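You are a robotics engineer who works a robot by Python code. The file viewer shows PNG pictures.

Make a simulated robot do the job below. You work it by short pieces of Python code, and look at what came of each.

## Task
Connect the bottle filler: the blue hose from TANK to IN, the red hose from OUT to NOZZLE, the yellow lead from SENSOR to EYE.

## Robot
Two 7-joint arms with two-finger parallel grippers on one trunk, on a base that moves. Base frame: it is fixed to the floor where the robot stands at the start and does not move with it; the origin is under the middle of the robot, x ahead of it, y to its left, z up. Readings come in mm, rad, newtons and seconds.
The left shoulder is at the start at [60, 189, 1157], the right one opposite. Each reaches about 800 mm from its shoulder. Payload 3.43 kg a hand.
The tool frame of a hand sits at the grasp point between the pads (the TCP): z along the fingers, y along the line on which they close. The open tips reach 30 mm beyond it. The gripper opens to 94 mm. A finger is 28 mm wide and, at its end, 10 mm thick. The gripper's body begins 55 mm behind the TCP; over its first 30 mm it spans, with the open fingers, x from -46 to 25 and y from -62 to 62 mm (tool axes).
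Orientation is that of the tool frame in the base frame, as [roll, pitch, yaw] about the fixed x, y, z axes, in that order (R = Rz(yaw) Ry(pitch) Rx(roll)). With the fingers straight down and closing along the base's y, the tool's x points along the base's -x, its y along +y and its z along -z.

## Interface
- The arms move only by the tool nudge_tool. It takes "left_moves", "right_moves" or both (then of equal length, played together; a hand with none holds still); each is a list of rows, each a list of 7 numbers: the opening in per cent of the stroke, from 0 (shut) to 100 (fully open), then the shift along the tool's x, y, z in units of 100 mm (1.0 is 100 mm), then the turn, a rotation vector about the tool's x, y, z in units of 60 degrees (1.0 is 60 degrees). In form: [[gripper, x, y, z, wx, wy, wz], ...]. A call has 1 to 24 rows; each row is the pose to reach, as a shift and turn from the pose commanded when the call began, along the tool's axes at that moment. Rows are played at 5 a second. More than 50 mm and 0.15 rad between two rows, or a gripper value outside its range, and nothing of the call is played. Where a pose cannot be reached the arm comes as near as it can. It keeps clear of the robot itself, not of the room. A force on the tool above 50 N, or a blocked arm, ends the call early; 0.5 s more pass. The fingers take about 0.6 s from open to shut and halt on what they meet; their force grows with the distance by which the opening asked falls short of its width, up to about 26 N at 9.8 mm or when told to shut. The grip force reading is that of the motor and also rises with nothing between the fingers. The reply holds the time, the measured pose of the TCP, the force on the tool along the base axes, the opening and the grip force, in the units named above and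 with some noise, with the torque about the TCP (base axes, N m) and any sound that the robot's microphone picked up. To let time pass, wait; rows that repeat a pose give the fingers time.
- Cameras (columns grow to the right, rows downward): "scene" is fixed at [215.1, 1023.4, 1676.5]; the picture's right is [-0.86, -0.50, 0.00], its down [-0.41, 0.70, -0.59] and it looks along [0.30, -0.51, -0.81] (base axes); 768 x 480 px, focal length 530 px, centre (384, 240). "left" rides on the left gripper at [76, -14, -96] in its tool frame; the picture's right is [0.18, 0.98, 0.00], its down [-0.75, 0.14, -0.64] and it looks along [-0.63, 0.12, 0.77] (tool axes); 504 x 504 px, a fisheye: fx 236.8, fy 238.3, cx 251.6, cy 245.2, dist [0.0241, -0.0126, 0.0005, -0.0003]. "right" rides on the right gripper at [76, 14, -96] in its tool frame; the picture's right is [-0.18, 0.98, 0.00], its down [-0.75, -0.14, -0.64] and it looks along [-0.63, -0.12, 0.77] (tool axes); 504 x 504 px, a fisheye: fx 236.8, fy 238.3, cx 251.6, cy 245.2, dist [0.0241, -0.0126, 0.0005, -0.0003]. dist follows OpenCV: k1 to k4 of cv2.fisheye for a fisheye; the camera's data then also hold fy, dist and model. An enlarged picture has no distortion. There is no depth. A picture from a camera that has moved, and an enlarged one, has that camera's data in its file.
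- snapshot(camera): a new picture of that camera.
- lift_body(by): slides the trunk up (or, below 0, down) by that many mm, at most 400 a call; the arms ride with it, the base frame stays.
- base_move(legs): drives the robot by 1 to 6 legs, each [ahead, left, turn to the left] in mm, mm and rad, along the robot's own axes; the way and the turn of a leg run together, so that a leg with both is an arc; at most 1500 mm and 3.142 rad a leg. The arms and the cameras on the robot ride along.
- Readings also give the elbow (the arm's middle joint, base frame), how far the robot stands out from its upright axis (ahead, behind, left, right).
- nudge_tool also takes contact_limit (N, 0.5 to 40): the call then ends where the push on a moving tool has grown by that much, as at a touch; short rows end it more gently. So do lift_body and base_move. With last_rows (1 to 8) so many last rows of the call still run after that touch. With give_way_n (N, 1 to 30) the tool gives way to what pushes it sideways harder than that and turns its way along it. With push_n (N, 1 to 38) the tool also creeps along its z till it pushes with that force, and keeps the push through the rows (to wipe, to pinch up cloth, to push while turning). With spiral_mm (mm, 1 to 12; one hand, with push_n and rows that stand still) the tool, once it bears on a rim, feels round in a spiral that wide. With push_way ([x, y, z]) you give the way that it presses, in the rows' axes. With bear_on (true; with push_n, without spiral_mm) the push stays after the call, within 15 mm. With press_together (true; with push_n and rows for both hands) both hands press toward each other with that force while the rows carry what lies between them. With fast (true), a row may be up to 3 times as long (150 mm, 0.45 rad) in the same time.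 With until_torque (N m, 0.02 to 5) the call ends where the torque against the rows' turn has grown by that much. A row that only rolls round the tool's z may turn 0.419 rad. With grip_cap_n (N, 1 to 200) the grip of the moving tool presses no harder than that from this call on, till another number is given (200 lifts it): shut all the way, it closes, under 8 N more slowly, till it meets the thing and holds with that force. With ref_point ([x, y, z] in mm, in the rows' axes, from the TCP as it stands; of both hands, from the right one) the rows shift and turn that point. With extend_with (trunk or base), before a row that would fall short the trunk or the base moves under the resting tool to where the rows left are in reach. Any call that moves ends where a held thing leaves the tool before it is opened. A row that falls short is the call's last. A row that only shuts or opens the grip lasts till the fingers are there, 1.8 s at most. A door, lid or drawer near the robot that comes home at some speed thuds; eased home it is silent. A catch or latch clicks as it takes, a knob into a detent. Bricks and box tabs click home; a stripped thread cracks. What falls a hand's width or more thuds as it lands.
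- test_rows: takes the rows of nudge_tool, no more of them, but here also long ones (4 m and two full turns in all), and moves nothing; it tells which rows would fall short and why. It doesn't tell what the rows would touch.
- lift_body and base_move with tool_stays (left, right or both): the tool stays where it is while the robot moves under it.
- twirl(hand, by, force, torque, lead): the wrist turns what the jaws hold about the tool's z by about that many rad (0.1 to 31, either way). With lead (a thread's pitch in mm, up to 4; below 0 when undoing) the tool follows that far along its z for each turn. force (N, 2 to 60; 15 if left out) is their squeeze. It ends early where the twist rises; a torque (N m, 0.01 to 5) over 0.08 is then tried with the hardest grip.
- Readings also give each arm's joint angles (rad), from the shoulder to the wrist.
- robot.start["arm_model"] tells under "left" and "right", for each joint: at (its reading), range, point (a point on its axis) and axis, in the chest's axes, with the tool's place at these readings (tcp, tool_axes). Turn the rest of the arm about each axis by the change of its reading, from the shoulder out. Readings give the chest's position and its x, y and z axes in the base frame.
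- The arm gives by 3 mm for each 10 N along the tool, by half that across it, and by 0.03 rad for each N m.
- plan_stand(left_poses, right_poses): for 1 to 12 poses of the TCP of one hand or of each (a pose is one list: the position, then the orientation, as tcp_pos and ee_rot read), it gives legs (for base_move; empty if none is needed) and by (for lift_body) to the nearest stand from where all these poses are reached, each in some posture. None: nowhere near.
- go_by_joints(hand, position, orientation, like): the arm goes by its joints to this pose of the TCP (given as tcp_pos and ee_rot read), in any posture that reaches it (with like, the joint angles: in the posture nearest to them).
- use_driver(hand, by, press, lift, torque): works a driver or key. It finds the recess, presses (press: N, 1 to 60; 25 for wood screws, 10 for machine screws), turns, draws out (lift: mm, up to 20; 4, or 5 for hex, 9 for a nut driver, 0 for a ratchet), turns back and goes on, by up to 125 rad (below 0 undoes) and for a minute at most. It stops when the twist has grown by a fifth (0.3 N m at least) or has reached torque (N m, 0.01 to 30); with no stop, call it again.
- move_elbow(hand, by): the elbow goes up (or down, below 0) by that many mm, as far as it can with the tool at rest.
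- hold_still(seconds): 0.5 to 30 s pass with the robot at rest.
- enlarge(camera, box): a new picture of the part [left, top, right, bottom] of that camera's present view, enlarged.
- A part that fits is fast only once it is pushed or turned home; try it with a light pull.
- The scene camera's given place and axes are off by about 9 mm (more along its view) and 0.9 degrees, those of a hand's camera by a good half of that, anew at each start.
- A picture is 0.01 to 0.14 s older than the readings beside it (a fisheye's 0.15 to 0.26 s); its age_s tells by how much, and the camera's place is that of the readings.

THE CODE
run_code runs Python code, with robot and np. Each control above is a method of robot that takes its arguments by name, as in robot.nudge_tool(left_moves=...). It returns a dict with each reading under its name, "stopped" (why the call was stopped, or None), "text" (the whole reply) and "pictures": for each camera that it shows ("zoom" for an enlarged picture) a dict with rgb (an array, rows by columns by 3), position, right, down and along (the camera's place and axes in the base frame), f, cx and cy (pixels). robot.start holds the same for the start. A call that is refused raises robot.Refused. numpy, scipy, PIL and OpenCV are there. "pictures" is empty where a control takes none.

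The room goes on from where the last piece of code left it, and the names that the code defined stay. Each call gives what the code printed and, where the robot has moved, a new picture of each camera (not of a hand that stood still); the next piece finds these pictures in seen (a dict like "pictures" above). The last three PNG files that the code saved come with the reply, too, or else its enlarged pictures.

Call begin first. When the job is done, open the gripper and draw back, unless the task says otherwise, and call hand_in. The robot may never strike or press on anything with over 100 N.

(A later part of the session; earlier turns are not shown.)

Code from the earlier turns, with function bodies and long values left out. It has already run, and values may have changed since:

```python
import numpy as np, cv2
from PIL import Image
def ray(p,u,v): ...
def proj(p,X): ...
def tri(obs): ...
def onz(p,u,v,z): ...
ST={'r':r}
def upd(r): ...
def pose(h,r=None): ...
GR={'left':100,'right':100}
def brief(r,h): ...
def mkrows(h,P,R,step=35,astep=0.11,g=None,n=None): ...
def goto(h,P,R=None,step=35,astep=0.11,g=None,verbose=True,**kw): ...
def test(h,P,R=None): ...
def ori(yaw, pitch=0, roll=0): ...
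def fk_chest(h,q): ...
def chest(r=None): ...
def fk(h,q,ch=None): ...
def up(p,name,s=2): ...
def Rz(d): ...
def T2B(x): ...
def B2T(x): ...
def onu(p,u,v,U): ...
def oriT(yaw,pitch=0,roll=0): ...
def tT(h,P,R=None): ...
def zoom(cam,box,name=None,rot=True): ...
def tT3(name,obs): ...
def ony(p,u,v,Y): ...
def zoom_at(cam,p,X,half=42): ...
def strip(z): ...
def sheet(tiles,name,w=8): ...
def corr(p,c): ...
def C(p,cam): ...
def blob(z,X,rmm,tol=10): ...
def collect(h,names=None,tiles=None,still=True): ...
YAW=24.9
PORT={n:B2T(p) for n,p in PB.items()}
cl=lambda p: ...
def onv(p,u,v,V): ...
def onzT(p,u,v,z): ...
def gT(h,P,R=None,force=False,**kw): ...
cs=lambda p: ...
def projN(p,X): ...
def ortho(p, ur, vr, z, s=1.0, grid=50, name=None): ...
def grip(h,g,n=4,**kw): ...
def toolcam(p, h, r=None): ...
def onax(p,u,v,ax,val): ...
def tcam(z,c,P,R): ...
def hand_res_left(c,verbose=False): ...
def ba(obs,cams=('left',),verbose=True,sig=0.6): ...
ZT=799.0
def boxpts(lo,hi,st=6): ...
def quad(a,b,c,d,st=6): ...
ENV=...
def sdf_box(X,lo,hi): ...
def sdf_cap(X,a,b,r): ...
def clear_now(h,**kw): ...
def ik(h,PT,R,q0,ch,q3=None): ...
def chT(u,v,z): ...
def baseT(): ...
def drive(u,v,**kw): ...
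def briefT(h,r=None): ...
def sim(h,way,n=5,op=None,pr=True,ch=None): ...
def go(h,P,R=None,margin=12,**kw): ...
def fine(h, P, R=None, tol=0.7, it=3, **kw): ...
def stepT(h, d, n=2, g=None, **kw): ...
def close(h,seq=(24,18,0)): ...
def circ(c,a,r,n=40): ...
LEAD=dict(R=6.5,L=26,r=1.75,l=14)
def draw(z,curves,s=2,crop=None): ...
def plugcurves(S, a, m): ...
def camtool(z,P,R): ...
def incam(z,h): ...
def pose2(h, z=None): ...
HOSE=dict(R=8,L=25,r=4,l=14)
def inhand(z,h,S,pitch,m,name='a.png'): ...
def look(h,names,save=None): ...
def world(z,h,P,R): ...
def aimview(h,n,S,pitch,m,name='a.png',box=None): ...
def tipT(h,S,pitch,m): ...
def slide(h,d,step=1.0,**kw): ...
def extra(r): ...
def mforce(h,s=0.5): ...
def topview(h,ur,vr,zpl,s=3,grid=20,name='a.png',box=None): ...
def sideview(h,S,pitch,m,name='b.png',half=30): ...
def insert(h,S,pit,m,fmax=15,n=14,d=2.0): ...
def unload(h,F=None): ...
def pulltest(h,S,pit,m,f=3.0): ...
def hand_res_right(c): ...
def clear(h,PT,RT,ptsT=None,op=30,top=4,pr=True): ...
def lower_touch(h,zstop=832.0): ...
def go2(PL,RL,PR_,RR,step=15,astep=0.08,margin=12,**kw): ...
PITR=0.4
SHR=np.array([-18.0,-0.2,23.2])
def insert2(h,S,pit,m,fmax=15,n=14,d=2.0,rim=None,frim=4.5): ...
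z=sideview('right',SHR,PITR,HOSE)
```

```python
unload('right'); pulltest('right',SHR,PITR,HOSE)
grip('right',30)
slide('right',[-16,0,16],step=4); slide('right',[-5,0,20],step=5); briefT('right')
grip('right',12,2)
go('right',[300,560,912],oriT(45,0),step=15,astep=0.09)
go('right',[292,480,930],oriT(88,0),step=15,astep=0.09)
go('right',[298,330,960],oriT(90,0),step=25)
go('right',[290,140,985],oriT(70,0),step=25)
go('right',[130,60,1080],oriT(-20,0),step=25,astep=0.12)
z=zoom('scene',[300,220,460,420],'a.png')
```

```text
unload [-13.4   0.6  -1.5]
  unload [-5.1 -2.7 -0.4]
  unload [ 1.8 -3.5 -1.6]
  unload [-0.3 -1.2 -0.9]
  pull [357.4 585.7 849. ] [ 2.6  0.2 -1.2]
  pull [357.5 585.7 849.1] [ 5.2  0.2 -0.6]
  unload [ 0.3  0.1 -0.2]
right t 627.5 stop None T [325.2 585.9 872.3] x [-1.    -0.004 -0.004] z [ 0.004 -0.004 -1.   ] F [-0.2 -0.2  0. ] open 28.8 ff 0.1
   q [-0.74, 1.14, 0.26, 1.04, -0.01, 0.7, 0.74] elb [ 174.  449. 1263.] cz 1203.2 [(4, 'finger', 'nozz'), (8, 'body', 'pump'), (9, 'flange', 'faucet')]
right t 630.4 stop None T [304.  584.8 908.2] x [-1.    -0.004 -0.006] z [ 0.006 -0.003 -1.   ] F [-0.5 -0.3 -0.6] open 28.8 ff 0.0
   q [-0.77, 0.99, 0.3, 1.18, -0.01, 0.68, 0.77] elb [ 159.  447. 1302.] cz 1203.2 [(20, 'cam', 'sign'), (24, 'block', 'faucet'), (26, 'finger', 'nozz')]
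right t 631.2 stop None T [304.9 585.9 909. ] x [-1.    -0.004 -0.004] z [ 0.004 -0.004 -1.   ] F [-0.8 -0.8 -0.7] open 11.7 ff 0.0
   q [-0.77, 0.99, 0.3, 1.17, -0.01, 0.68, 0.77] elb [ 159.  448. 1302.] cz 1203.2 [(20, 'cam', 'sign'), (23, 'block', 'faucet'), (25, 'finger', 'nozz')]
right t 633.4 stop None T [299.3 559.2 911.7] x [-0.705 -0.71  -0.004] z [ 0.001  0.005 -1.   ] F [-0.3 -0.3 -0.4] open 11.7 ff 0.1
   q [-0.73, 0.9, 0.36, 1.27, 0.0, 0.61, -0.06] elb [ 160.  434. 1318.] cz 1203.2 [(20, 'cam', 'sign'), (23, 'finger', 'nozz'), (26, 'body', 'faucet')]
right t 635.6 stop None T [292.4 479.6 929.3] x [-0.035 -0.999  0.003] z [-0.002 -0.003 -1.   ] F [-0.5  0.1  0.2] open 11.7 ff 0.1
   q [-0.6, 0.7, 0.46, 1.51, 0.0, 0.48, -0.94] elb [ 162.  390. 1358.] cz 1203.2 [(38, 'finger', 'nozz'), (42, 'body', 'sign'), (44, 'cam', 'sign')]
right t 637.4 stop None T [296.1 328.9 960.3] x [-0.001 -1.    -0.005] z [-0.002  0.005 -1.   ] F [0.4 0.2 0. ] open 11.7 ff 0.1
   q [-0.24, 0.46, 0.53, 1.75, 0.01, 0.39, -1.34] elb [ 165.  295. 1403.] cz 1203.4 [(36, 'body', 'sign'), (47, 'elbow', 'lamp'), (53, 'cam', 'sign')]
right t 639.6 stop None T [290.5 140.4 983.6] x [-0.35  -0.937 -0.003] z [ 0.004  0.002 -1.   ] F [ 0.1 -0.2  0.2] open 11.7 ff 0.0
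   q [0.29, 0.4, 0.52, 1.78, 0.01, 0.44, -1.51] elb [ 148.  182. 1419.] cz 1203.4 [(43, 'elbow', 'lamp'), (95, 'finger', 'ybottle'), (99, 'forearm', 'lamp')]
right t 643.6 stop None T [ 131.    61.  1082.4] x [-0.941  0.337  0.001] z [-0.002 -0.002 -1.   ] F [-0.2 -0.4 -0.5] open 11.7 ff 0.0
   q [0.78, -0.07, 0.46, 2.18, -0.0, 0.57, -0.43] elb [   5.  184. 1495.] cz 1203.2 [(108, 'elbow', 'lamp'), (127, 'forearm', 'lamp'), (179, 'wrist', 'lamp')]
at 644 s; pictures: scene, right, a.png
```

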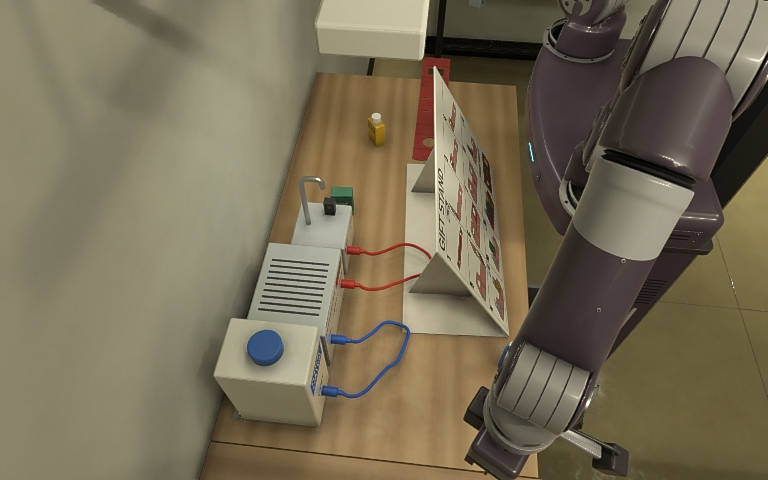

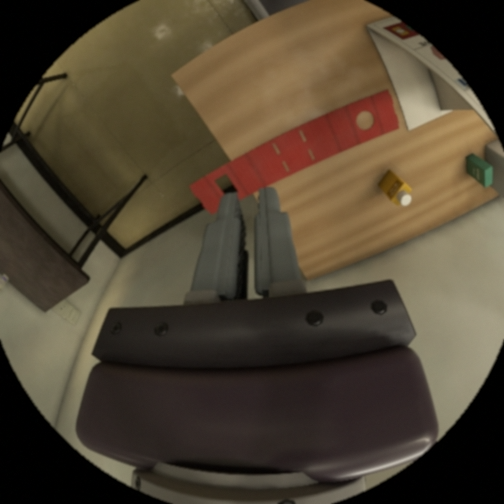

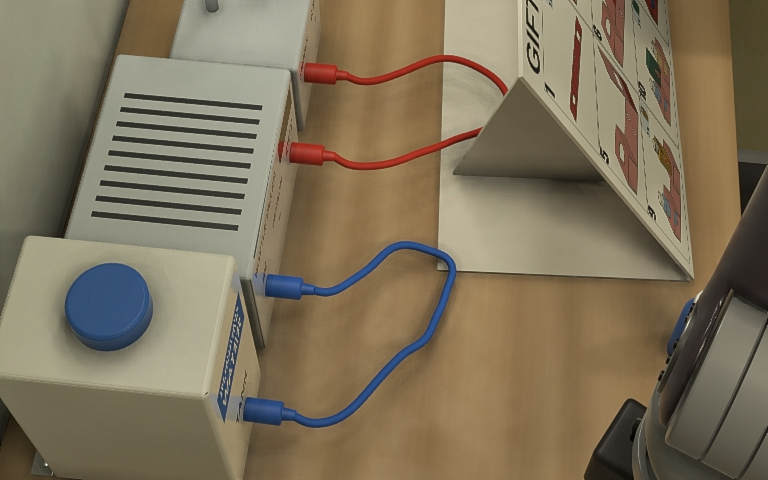

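```python
go('right',[40,60,1110],oriT(-40,0),step=25)
ENV['rack']=boxpts([78,1005,799],[280,1068,848]); ENV['tray']=boxpts([135,1100,799],[430,1255,1010],10); ENV['jar']=boxpts([-185,1265,799],[-125,1330,880])
drive(-205,440); go('left',[20,1000,1060],oriT(30,0),step=25,astep=0.12,g=36)
drive(-205,635); briefT('left')
r=upd(robot.lift_body(by=-25))
go('left',[-38,1296,900],oriT(95,2),step=25,astep=0.12)
r=upd(robot.hold_still(seconds=0.5))
zl=topview('left',(-90,20),(1250,1360),ZT+7,s=7,grid=10,name='a.png',box=[170,80,330,240])
```

```text
right t 645.0 stop None T [  38.3   60.4 1109.6] x [-0.767  0.641 -0.006] z [ 0.002 -0.007 -1.   ] F [ 0.2 -0.9  0.4] open 11.7 ff 0.1
   q [1.1, -0.27, 0.43, 2.36, -0.0, 0.62, -0.4] elb [ -47.  228. 1513.] cz 1207.6 [(173, 'elbow', 'lamp'), (188, 'forearm', 'lamp'), (208, 'wrist', 'lamp')]
base None [-204.3  436.9   -0.3] [260.0, 262.0, 602.0, 422.0]
left t 648.8 stop None T [  23.   997.5 1060.6] x [-0.866 -0.5    0.004] z [-0.004 -0.001 -1.   ] F [-0.8 -0.2  0.6] open 33.8 ff 0.0
   q [1.14, 0.32, 0.53, 1.53, -0.01, 0.77, -0.61] elb [ -66.  804. 1437.] cz 1207.1 [(136, 'finger', 'tray'), (147, 'block', 'tray'), (162, 'body', 'tray')]
base None [-205.5  637.2   -0.2] [276.0, 263.0, 616.0, 418.0]
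left t 650.2 stop None T [  20.3 1198.8 1058.7] x [-0.865 -0.502  0.005] z [-0.004 -0.004 -1.   ] F [ 0.1  0.3 -0.2] open 33.8 ff 0.0
   q [1.14, 0.31, 0.53, 1.54, -0.01, 0.76, -0.61] elb [ -67. 1007. 1437.] cz 1207.5 [(91, 'finger', 'tray'), (122, 'block', 'tray'), (124, 'body', 'tray')]
left t 654.5 stop None T [ -36.7 1296.8  898. ] x [ 0.084 -0.996 -0.034] z [-0.004  0.034 -0.999] F [-0.3 -0.3  0.2] open 33.8 ff 0.1
   q [1.34, 0.83, 0.5, 1.14, -0.02, 0.63, 0.34] elb [ -82. 1099. 1296.] cz 1185.2 [(56, 'finger', 'jar'), (83, 'body', 'jar'), (98, 'block', 'jar')]
at 655 s; pictures: scene, right, left, a.png
```

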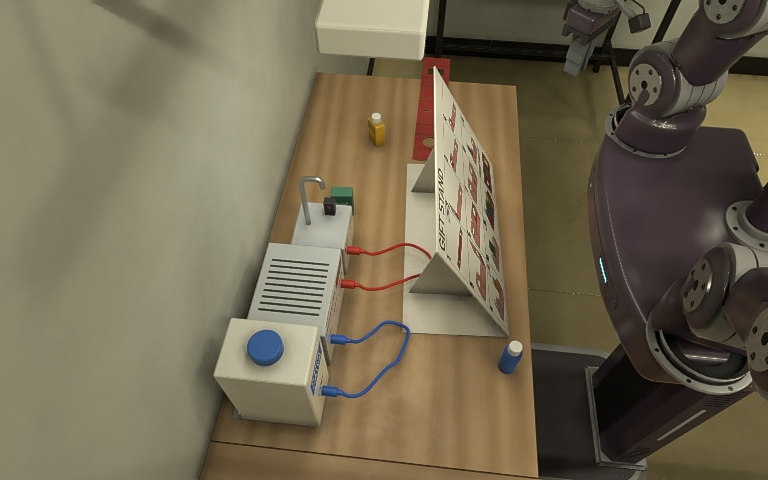

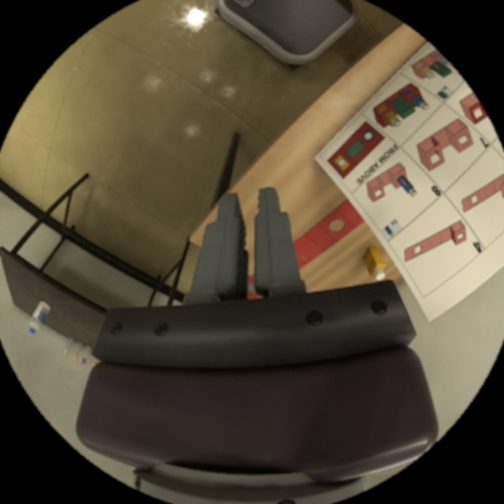

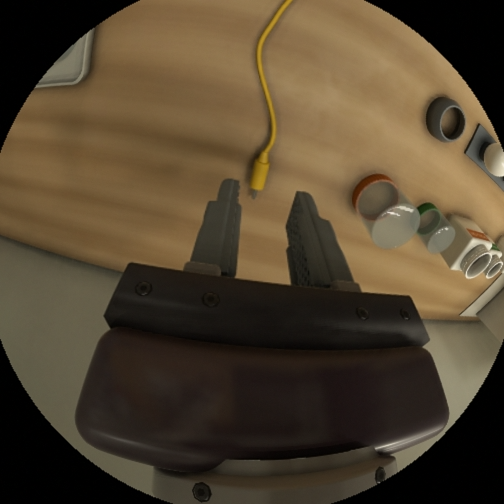

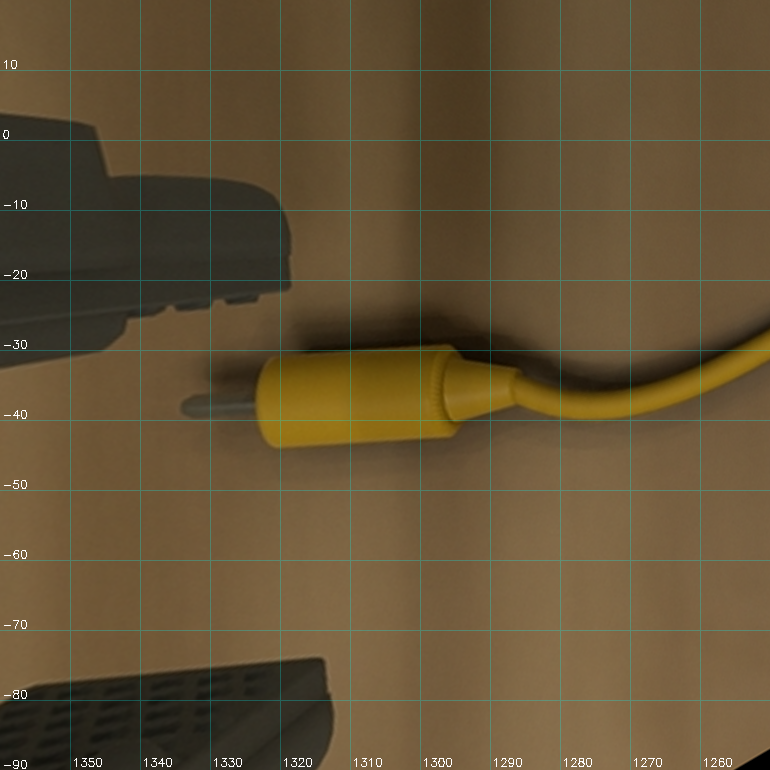

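```python
import inspect
print(LEAD); print(HOSE)
briefT('left'); briefT('right')
look('left',None) if False else None
p=robot.snapshot(camera='scene')
from PIL import Image
Image.fromarray(p['pictures']['scene']['rgb']).resize((1536,960)).save('scene.png')
p=robot.snapshot(camera='left')
Image.fromarray(p['pictures']['left']['rgb']).resize((1008,1008)).save('left.png')
```

```text
{'R': 6.5, 'L': 26, 'r': 1.75, 'l': 14}
{'R': 8, 'L': 25, 'r': 4, 'l': 14}
left t 655.0 stop None T [ -37.  1298.2  899.2] x [ 0.084 -0.996 -0.034] z [-0.004  0.034 -0.999] F [-0.  -0.5  0.4] open 33.8 ff 0.2
   q [1.34, 0.83, 0.5, 1.14, -0.02, 0.64, 0.34] elb [ -82. 1100. 1295.] cz 1185.2 [(56, 'finger', 'jar'), (84, 'body', 'jar'), (99, 'block', 'jar')]
right t 655.0 stop None T [ -54.6  269.8 1084.8] x [-0.77   0.638 -0.004] z [-0.002 -0.008 -1.   ] F [-0.2 -0.6  0.2] open 11.7 ff 0.0
   q [1.1, -0.27, 0.44, 2.36, -0.01, 0.61, -0.4] elb [-139.  434. 1490.] cz 1185.2 [(209, 'finger', 'sign'), (225, 'body', 'sign'), (229, 'block', 'sign')]
at 655 s; pictures: scene.png, left.png
```

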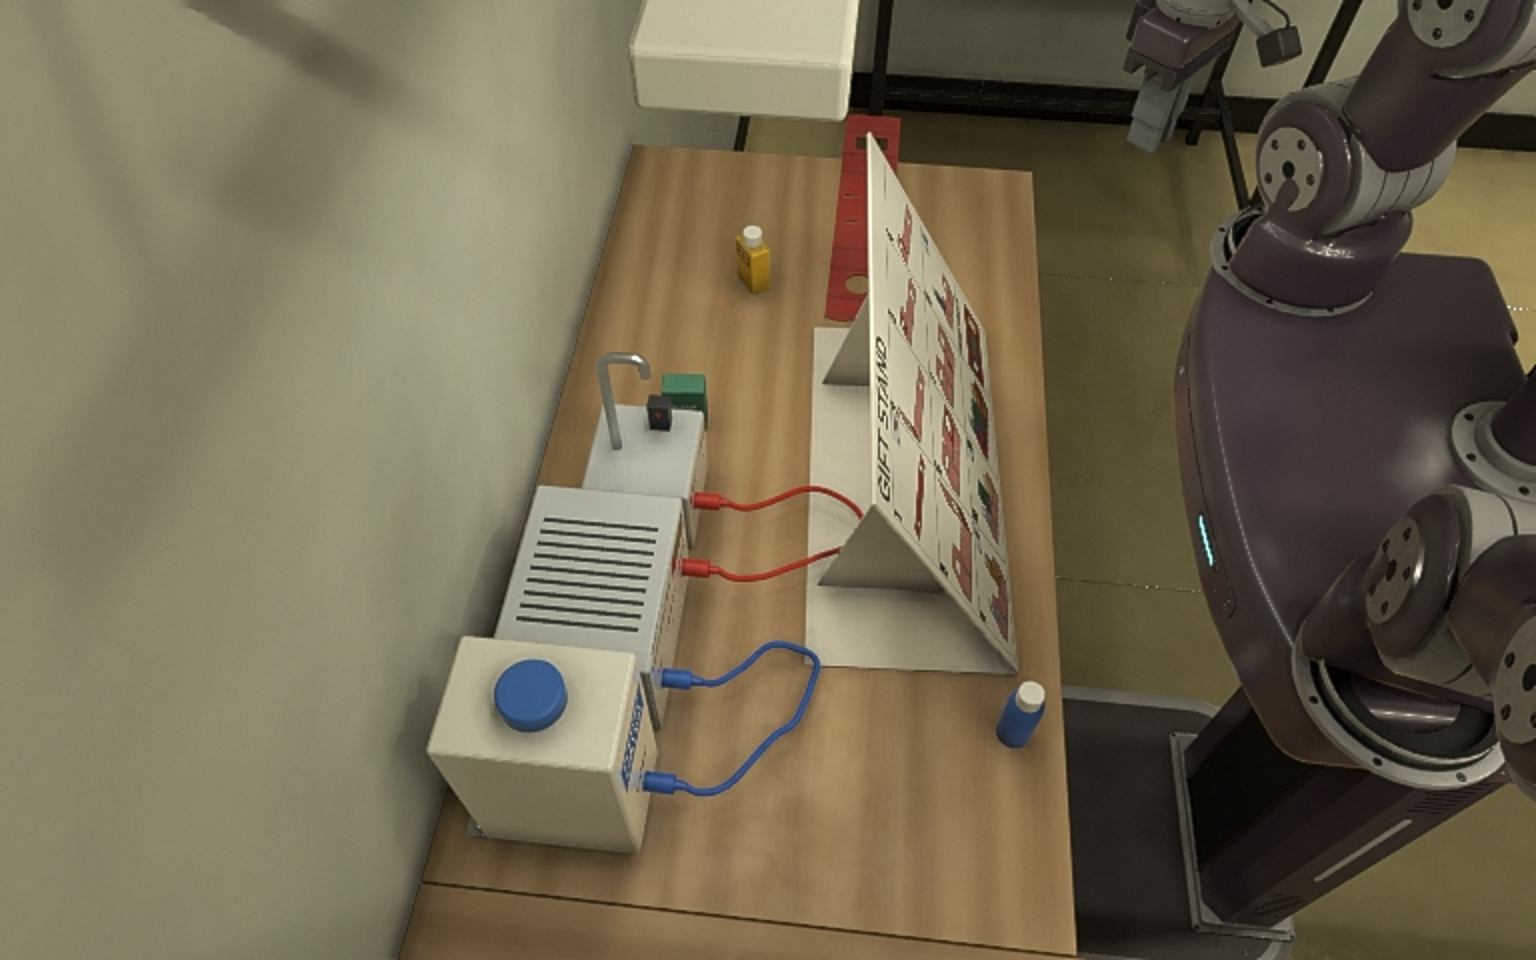

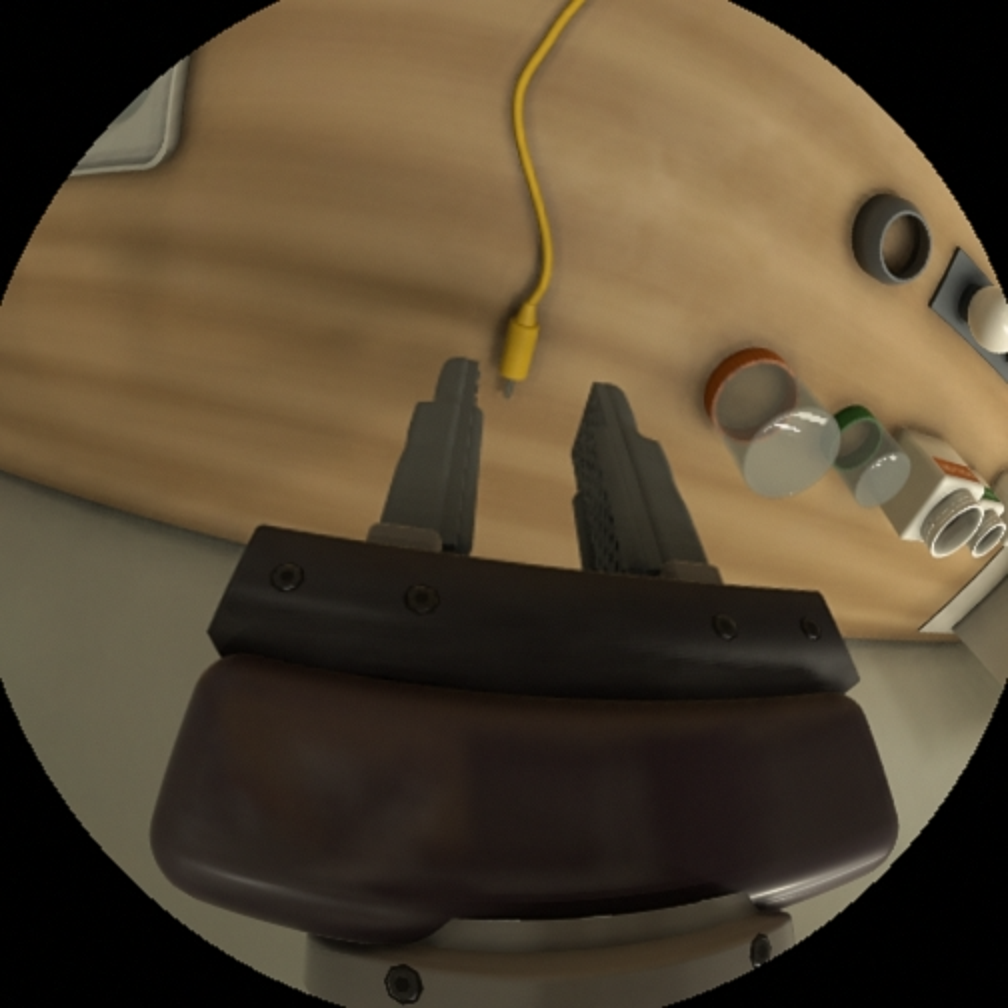

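```python
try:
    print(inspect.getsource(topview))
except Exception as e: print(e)
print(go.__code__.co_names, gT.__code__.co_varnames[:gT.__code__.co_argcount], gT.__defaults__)
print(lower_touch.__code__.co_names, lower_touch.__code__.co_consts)
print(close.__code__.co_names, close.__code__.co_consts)
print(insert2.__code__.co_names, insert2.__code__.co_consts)
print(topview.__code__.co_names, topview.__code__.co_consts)
print(GR)
r=go('left',[-36.1,1301.7,860],oriT(94,2))
fine('left',[-36.1,1301.7,860],oriT(94,2))
briefT('left')
a=topview('left',(-75,5),(1270,1350),805.5,s=10,grid=10,name='a.png',box=[200,130,330,260])
```

```text
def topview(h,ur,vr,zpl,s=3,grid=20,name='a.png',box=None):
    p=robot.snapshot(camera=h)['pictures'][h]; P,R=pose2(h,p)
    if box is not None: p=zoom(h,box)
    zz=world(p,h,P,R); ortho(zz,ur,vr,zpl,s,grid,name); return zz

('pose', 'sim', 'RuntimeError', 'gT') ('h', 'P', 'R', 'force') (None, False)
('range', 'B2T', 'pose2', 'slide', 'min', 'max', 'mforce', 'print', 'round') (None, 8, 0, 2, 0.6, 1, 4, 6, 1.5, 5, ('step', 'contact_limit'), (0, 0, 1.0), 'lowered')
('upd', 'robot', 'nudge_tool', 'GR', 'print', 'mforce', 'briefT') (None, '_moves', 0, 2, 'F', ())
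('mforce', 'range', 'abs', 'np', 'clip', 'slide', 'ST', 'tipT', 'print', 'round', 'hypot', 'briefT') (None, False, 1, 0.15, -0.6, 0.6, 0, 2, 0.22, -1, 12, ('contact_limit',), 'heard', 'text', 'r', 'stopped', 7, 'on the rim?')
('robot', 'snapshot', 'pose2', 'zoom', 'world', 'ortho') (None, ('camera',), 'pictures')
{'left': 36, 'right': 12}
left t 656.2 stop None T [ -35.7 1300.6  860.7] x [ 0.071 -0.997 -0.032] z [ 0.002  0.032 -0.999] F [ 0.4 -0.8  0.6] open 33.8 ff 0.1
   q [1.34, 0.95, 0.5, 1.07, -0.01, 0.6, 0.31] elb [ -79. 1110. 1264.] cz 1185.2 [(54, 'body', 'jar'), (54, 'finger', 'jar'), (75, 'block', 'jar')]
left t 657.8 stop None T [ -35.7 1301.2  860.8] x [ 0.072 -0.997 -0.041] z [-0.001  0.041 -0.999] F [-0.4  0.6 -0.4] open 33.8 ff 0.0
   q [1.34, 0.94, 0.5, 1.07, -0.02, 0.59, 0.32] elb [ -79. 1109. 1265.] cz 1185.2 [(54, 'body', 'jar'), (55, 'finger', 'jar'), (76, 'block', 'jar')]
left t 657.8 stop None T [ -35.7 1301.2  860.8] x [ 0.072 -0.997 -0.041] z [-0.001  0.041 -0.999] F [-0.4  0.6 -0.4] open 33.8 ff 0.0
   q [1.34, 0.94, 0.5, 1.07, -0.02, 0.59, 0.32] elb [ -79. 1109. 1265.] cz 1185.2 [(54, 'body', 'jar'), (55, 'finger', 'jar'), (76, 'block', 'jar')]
at 658 s; pictures: scene, left, a.png
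```

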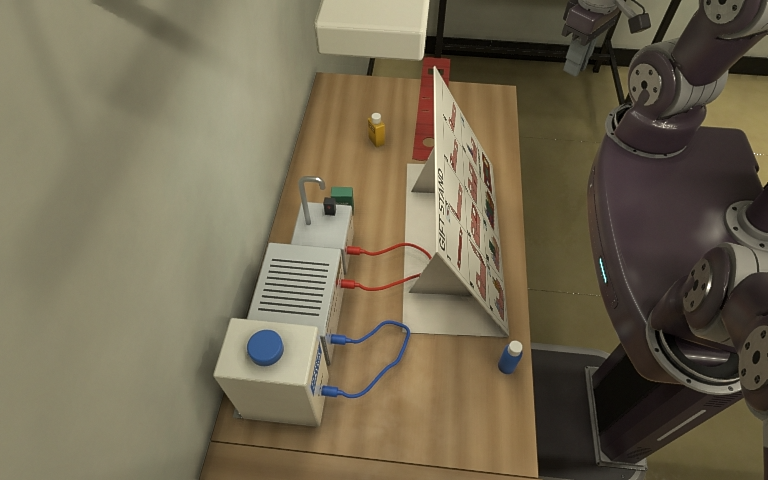

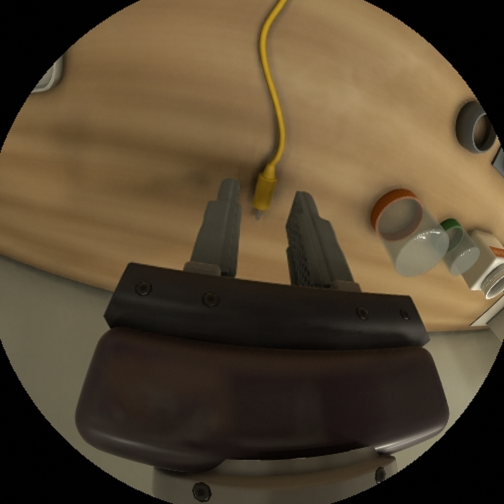

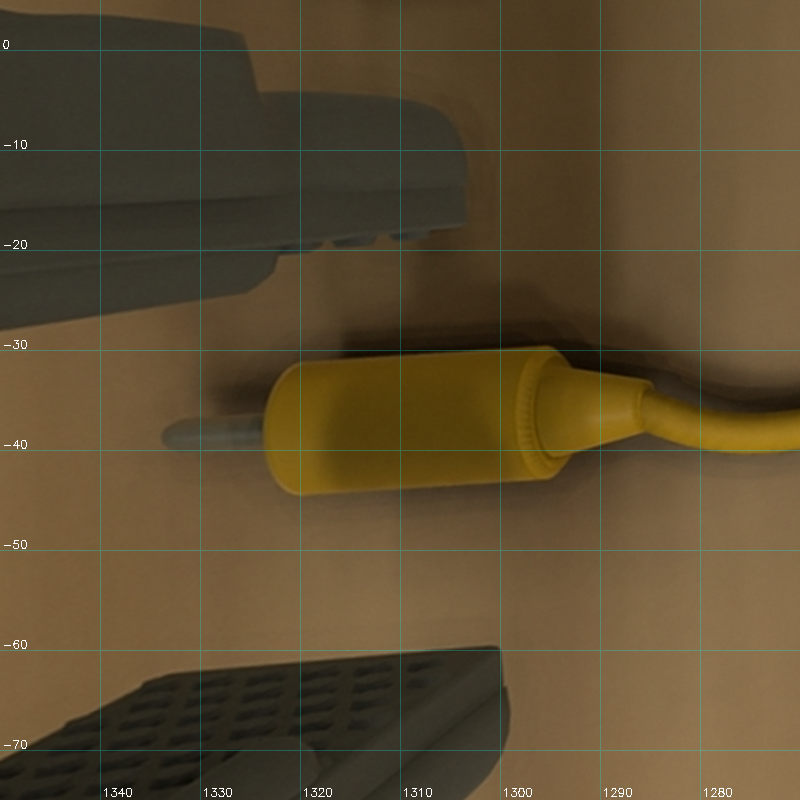

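```python
go('left',[-36.7,1301.6,840],oriT(93.7,2),step=8,contact_limit=6)
fine('left',[-36.7,1301.6,840],oriT(93.7,2))
lower_touch('left',831.5)
briefT('left')
close('left')
z=zoom('left',[200,150,330,280])
SY1=np.array([-18.3,0,25.5]); PY1=2
Image.fromarray(inhand(z,'left',SY1,PY1,LEAD)).save('a.png')
```

```text
left t 659.1 stop None T [ -37.  1301.3  838.1] x [ 0.061 -0.998 -0.026] z [-0.     0.026 -1.   ] F [-0.3 -0.3 -0.5] open 33.8 ff 0.0
   q [1.34, 1.01, 0.49, 1.03, -0.01, 0.58, 0.3] elb [ -79. 1115. 1246.] cz 1185.2 [(41, 'body', 'jar'), (53, 'finger', 'jar'), (67, 'block', 'jar')]
left t 660.7 stop None T [ -36.6 1299.9  840.5] x [ 0.062 -0.997 -0.037] z [-0.002  0.037 -0.999] F [ 0.6 -0.3 -0.7] open 33.8 ff 0.1
   q [1.34, 1.0, 0.5, 1.03, -0.02, 0.57, 0.31] elb [ -78. 1114. 1249.] cz 1185.2 [(42, 'body', 'jar'), (54, 'finger', 'jar'), (67, 'block', 'jar')]
lowered [ -37.  1300.7  830.9] [-0.1  0.3  0.3]
left t 665.1 stop None T [ -37.2 1300.6  831. ] x [ 0.07  -0.997 -0.036] z [-0.002  0.036 -0.999] F [ 0.2 -0.2  0.6] open 33.8 ff 0.1
   q [1.34, 1.03, 0.5, 1.02, -0.02, 0.56, 0.32] elb [ -78. 1115. 1241.] cz 1185.2 [(39, 'body', 'jar'), (53, 'finger', 'jar'), (65, 'block', 'jar')]
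F [ 0.256  0.124 -0.26 ]
left t 667.8 stop None T [ -36.2 1300.6  831. ] x [ 0.071 -0.997 -0.031] z [-0.003  0.031 -1.   ] F [-0.3  0.3  0. ] open 11.4 ff 26.6
   q [1.34, 1.03, 0.5, 1.02, -0.02, 0.57, 0.32] elb [ -78. 1115. 1240.] cz 1185.2 [(40, 'body', 'jar'), (65, 'finger', 'jar'), (66, 'block', 'jar')]
at 668 s; pictures: scene, left, a.png
```

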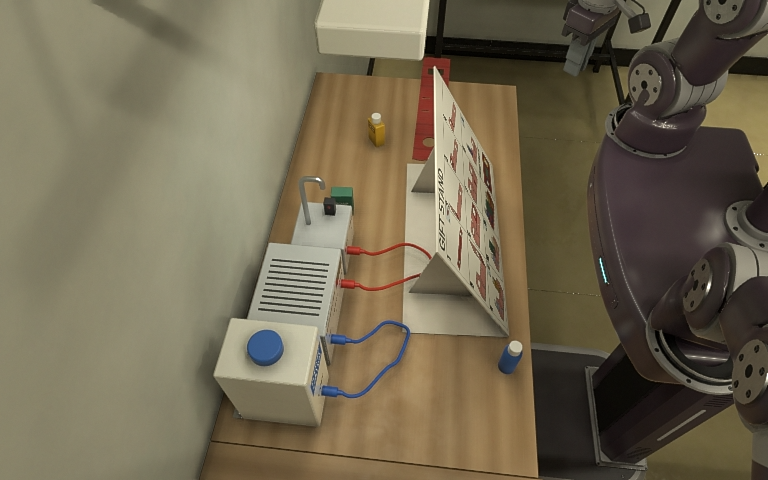

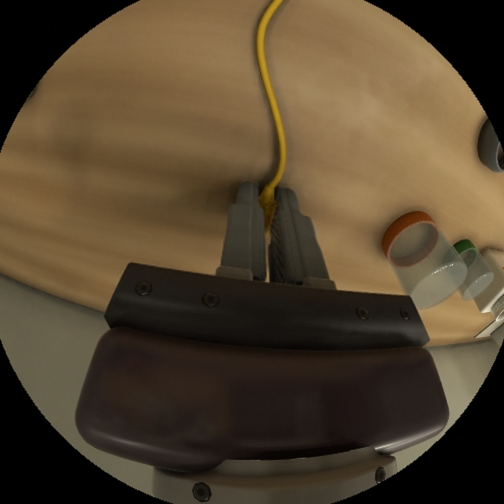

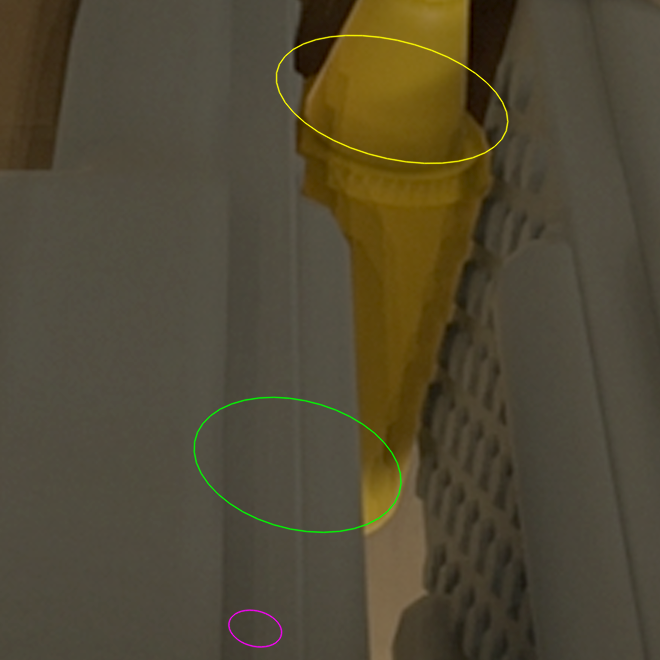

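```python
SY1=np.array([-18.8,0,25.3]); PY1=2
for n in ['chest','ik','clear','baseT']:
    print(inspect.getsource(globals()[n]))
print(chest())
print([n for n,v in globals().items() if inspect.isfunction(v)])
for k in ['tray','rack','lamp','brk']: print(k,ENV[k].min(0),ENV[k].max(0))
```

```text
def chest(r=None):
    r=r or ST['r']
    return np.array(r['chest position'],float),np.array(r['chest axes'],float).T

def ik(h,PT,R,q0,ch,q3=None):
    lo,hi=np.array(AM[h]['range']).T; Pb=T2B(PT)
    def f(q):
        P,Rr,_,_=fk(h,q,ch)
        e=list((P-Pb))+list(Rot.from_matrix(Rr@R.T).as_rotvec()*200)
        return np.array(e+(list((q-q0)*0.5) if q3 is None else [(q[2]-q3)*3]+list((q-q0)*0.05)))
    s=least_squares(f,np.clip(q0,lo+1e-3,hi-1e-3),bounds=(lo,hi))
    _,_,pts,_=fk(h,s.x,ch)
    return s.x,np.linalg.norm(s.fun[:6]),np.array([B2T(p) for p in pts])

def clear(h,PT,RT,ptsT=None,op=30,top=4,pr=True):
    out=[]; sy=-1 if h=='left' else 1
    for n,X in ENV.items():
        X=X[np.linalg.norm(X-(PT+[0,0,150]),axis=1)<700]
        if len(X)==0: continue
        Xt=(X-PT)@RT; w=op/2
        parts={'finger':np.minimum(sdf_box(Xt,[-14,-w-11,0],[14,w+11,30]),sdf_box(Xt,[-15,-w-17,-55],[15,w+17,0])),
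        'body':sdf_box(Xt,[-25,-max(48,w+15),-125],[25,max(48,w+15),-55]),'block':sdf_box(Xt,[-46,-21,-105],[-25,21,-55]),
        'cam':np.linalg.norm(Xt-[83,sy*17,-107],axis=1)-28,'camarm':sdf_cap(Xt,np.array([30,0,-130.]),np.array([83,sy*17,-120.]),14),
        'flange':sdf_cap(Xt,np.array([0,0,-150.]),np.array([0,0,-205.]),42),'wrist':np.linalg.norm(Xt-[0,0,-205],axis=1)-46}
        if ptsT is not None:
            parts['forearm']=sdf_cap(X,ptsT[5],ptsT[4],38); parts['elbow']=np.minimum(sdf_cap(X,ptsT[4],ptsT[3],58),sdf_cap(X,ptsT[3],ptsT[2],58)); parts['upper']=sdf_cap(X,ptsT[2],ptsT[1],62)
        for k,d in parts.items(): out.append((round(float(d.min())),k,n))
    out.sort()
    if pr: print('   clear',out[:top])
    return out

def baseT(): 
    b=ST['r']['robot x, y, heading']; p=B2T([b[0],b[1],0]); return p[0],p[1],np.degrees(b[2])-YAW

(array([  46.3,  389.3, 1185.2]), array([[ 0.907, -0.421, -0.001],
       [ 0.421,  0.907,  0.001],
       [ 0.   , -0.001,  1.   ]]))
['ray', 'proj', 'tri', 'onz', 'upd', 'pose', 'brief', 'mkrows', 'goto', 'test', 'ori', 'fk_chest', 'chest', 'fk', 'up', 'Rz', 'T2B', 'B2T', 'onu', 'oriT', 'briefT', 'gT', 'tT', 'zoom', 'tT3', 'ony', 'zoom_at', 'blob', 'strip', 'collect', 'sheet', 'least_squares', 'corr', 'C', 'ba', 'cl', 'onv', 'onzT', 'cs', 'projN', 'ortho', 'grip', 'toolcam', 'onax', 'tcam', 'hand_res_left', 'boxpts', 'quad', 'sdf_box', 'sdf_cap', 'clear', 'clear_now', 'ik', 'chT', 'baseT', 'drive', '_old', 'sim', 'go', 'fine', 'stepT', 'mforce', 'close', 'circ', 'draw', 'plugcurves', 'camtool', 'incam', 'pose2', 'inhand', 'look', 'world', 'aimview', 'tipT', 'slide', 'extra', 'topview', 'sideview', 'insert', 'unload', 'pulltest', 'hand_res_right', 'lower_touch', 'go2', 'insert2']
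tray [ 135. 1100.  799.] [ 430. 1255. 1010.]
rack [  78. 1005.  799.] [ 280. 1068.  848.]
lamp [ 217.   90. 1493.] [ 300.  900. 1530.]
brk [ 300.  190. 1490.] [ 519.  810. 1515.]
at 668 s; pictures: none, as the robot has not moved
```

```python
def uniq(seg,n=3):
    u=[]
    for s_ in sorted(seg):
        if s_[1:] not in [x[1:] for x in u]: u.append(s_)
    return u[:n]
for h,name in (('left','SENSOR'),('left','EYE'),('right','EYE')):
    q0=np.array(ST['r'][h+'_joint angles'])
    print(h,name)
    for bu in(-120,):
      for bv in (350,430,500,580,650):
        for cz in (1185,1260):
            ch=chT(bu,bv,cz)
            res=[]
            for du in(300,326):
                P=np.array([du,PORT[name][1],875.]); R=oriT(0,2)
                q,e,pts=ik(h,P,R,q0,ch)
                res+=[x for x in clear(h,P,Rz(YAW).T@R,pts,op=12,pr=False) if x[1] in('forearm','elbow','upper','wrist','flange')][:4]
            print('  ',bu,bv,cz,q.round(2),round(e,1),uniq(res,2))
```

```text
left SENSOR
   -120 350 1185 [ 0.44  0.72  0.64  1.32  0.04  0.43 -0.47] 0.0 [(59, 'wrist', 'sign'), (63, 'flange', 'sign')]
   -120 350 1260 [ 0.44  0.93  0.66  1.16  0.04  0.35 -0.48] 0.0 [(59, 'wrist', 'sign'), (63, 'flange', 'sign')]
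   -120 430 1185 [ 0.25  0.64  0.68  1.43  0.03  0.35 -0.28] 0.0 [(59, 'wrist', 'sign'), (63, 'flange', 'sign')]
   -120 430 1260 [ 0.25  0.86  0.72  1.26  0.04  0.27 -0.28] 0.0 [(59, 'wrist', 'sign'), (63, 'flange', 'sign')]
   -120 500 1185 [ 0.07  0.62  0.7   1.47  0.01  0.32 -0.08] 0.0 [(59, 'wrist', 'sign'), (63, 'flange', 'sign')]
   -120 500 1260 [ 0.07  0.84  0.74  1.3   0.01  0.23 -0.09] 0.0 [(59, 'wrist', 'sign'), (63, 'flange', 'sign')]
   -120 580 1185 [-0.14  0.63  0.69  1.46 -0.01  0.33  0.15] 0.0 [(59, 'wrist', 'sign'), (63, 'flange', 'sign')]
   -120 580 1260 [-0.14  0.85  0.72  1.3  -0.02  0.24  0.15] 0.0 [(59, 'wrist', 'sign'), (63, 'flange', 'sign')]
   -120 650 1185 [-0.31  0.67  0.66  1.41 -0.03  0.37  0.34] 0.0 [(59, 'wrist', 'sign'), (63, 'flange', 'sign')]
   -120 650 1260 [-0.31  0.88  0.69  1.25 -0.03  0.29  0.35] 0.0 [(59, 'wrist', 'sign'), (63, 'flange', 'sign')]
left EYE
   -120 350 1185 [-0.01  0.62  0.7   1.48  0.    0.32  0.01] 0.0 [(15, 'flange', 'faucet'), (34, 'wrist', 'faucet')]
   -120 350 1260 [-0.01  0.84  0.73  1.31  0.    0.23  0.01] 0.0 [(15, 'flange', 'faucet'), (34, 'wrist', 'faucet')]
   -120 430 1185 [-0.22  0.64  0.68  1.44 -0.02  0.34  0.24] 0.0 [(15, 'flange', 'faucet'), (34, 'wrist', 'faucet')]
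   -120 430 1260 [-0.22  0.86  0.71  1.28 -0.03  0.25  0.24] 0.0 [(15, 'flange', 'faucet'), (34, 'wrist', 'faucet')]
   -120 500 1185 [-0.39  0.69  0.65  1.36 -0.03  0.4   0.41] 0.0 [(15, 'flange', 'faucet'), (34, 'wrist', 'faucet')]
   -120 500 1260 [-0.39  0.91  0.67  1.21 -0.04  0.32  0.42] 0.0 [(15, 'flange', 'faucet'), (34, 'wrist', 'faucet')]
   -120 580 1185 [-0.55  0.8   0.57  1.22 -0.03  0.52  0.58] 0.0 [(15, 'flange', 'faucet'), (34, 'wrist', 'faucet')]
   -120 580 1260 [-0.55  1.02  0.58  1.07 -0.04  0.44  0.59] 0.0 [(15, 'flange', 'faucet'), (34, 'wrist', 'faucet')]
   -120 650 1185 [-0.68  0.94  0.47  1.05 -0.03  0.65  0.7 ] 0.0 [(15, 'flange', 'faucet'), (34, 'wrist', 'faucet')]
   -120 650 1260 [-0.68  1.16  0.45  0.91 -0.04  0.59  0.71] 0.0 [(15, 'flange', 'faucet'), (34, 'wrist', 'faucet')]
right EYE
   -120 350 1185 [-0.78  1.23  0.11  0.99 -0.03  0.79  0.8 ] 0.0 [(15, 'flange', 'faucet'), (34, 'wrist', 'faucet')]
   -120 350 1260 [-0.78  1.47  0.05  0.84 -0.04  0.75  0.8 ] 0.0 [(15, 'flange', 'faucet'), (27, 'forearm', 'sign')]
   -120 430 1185 [-0.66  1.01  0.26  1.26 -0.04  0.58  0.69] 0.0 [(15, 'flange', 'faucet'), (34, 'wrist', 'faucet')]
   -120 430 1260 [-0.66  1.23  0.24  1.13 -0.04  0.51  0.7 ] 0.0 [(15, 'flange', 'faucet'), (34, 'wrist', 'faucet')]
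   -120 500 1185 [-0.53  0.88  0.37  1.41 -0.04  0.45  0.57] 0.0 [(15, 'flange', 'faucet'), (34, 'wrist', 'faucet')]
   -120 500 1260 [-0.53  1.1   0.35  1.29 -0.05  0.37  0.58] 0.0 [(15, 'flange', 'faucet'), (34, 'wrist', 'faucet')]
   -120 580 1185 [-0.36  0.78  0.45  1.53 -0.04  0.35  0.4 ] 0.0 [(15, 'flange', 'faucet'), (34, 'wrist', 'faucet')]
   -120 580 1260 [-0.38  1.33 -0.21  1.82  2.86 -0.16 -2.49] 7.2 [(15, 'flange', 'faucet'), (34, 'wrist', 'faucet')]
   -120 650 1185 [-0.19  0.73  0.5   1.59 -0.03  0.29  0.21] 0.0 [(15, 'flange', 'faucet'), (34, 'wrist', 'faucet')]
   -120 650 1260 [-0.19  0.96  0.5   1.46 -0.04  0.2   0.23] 0.0 [(15, 'flange', 'faucet'), (34, 'wrist', 'faucet')]
at 668 s; pictures: none, as the robot has not moved
```

```python
slide('left',[0,-3,25],step=5)
briefT('left')
way=[([-25,1250,960],oriT(90,2)),([20,1150,1070],oriT(70,2)),([80,1020,1115],oriT(35,2)),([150,900,1085],oriT(0,2))]
sim('left',way)
for P,R in way[:2]:
    go('left',P,R,step=15,astep=0.08)
```

```text
left t 669.3 stop None T [ -36.3 1297.5  855.7] x [ 0.071 -0.997 -0.031] z [-0.003  0.031 -1.   ] F [ 0.6 -0.2 -0.1] open 11.4 ff 26.3
   q [1.34, 0.95, 0.5, 1.07, -0.02, 0.59, 0.32] elb [ -79. 1110. 1262.] cz 1185.2 [(50, 'body', 'jar'), (65, 'finger', 'jar'), (73, 'block', 'jar')]
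 sim [ -25. 1250.  960.] [1.29, 0.56, 0.56, 1.38, -0.02, 0.62, 0.3] 0.0 [(67, 'body', 'jar'), (68, 'finger', 'jar'), (86, 'block', 'jar')]
 sim [  20. 1150. 1070.] [1.09, 0.12, 0.55, 1.71, -0.01, 0.73, 0.13] 0.0 [(99, 'finger', 'tray'), (104, 'body', 'tray'), (120, 'finger', 'jar')]
 sim [  80. 1020. 1115.] [0.71, -0.15, 0.53, 1.94, 0.0, 0.79, -0.1] 0.0 [(84, 'finger', 'tray'), (134, 'body', 'tray'), (141, 'block', 'tray')]
 sim [ 150.  900. 1085.] [0.25, -0.09, 0.57, 1.92, 0.01, 0.7, -0.26] 0.0 [(113, 'finger', 'tray'), (147, 'elbow', 'lamp'), (151, 'forearm', 'lamp')]
left t 671.4 stop None T [ -23.8 1249.5  958.4] x [-0.003 -0.999 -0.038] z [-0.005  0.038 -0.999] F [-0.2  0.7  0.9] open 11.4 ff 25.7
   q [1.28, 0.55, 0.56, 1.38, -0.03, 0.61, 0.3] elb [ -78. 1057. 1361.] cz 1185.2 [(98, 'finger', 'jar'), (111, 'body', 'tray'), (123, 'cam', 'tray')]
left t 674.6 stop None T [  19.2 1150.2 1071.4] x [-0.339 -0.94  -0.036] z [ 0.017  0.032 -0.999] F [-0.3  0.9  0.2] open 11.4 ff 26.2
   q [1.1, 0.11, 0.55, 1.72, 0.0, 0.73, 0.13] elb [ -82.  953. 1448.] cz 1185.0 [(100, 'finger', 'tray'), (133, 'body', 'tray'), (143, 'block', 'tray')]
at 675 s; pictures: scene, left
```

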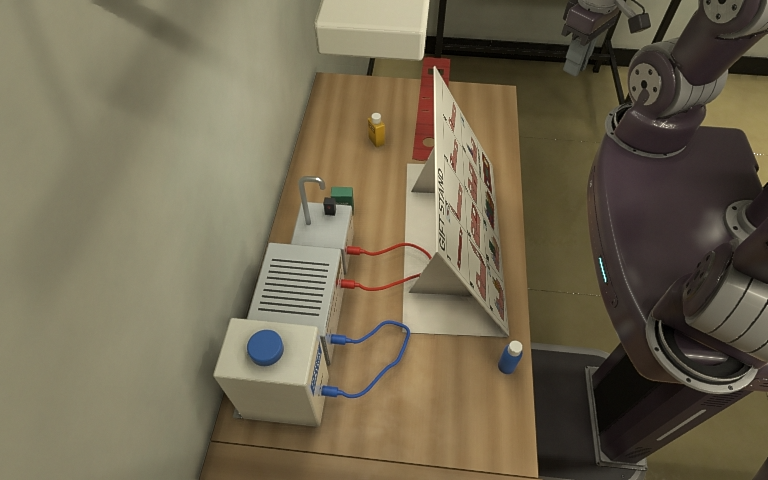

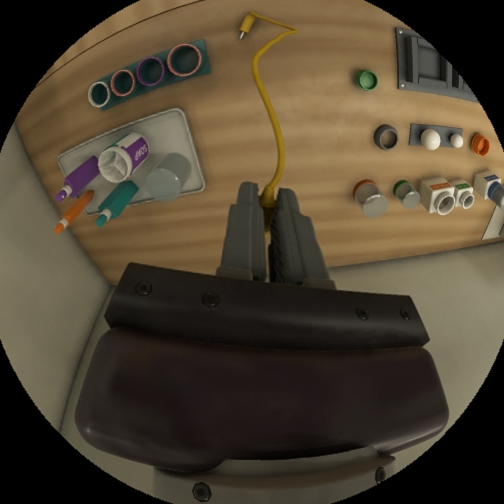

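```python
for P,R in way[2:]:
    go('left',P,R,step=15,astep=0.08)
a=topview('left',(-100,300),(750,1100),805.5,s=2.5,grid=50,name='a.png')
```

```text
left t 677.9 stop None T [  78.  1018.3 1115.2] x [-0.819 -0.573 -0.035] z [ 0.03   0.018 -0.999] F [ 0.1 -0.3 -0.7] open 11.4 ff 25.6
   q [0.71, -0.12, 0.47, 1.99, 0.01, 0.77, -0.1] elb [ -94.  871. 1483.] cz 1187.2 [(110, 'finger', 'tray'), (170, 'block', 'tray'), (176, 'body', 'tray')]
left t 680.6 stop None T [ 149.6  900.9 1085.5] x [-0.999  0.003 -0.032] z [ 0.032 -0.003 -0.999] F [ 1.2 -0.1 -0.4] open 11.4 ff 26.5
   q [0.25, -0.04, 0.5, 1.97, 0.02, 0.68, -0.27] elb [ -53.  850. 1473.] cz 1187.3 [(142, 'elbow', 'lamp'), (148, 'forearm', 'lamp'), (155, 'body', 'sign')]
at 681 s; pictures: scene, left, a.png
```

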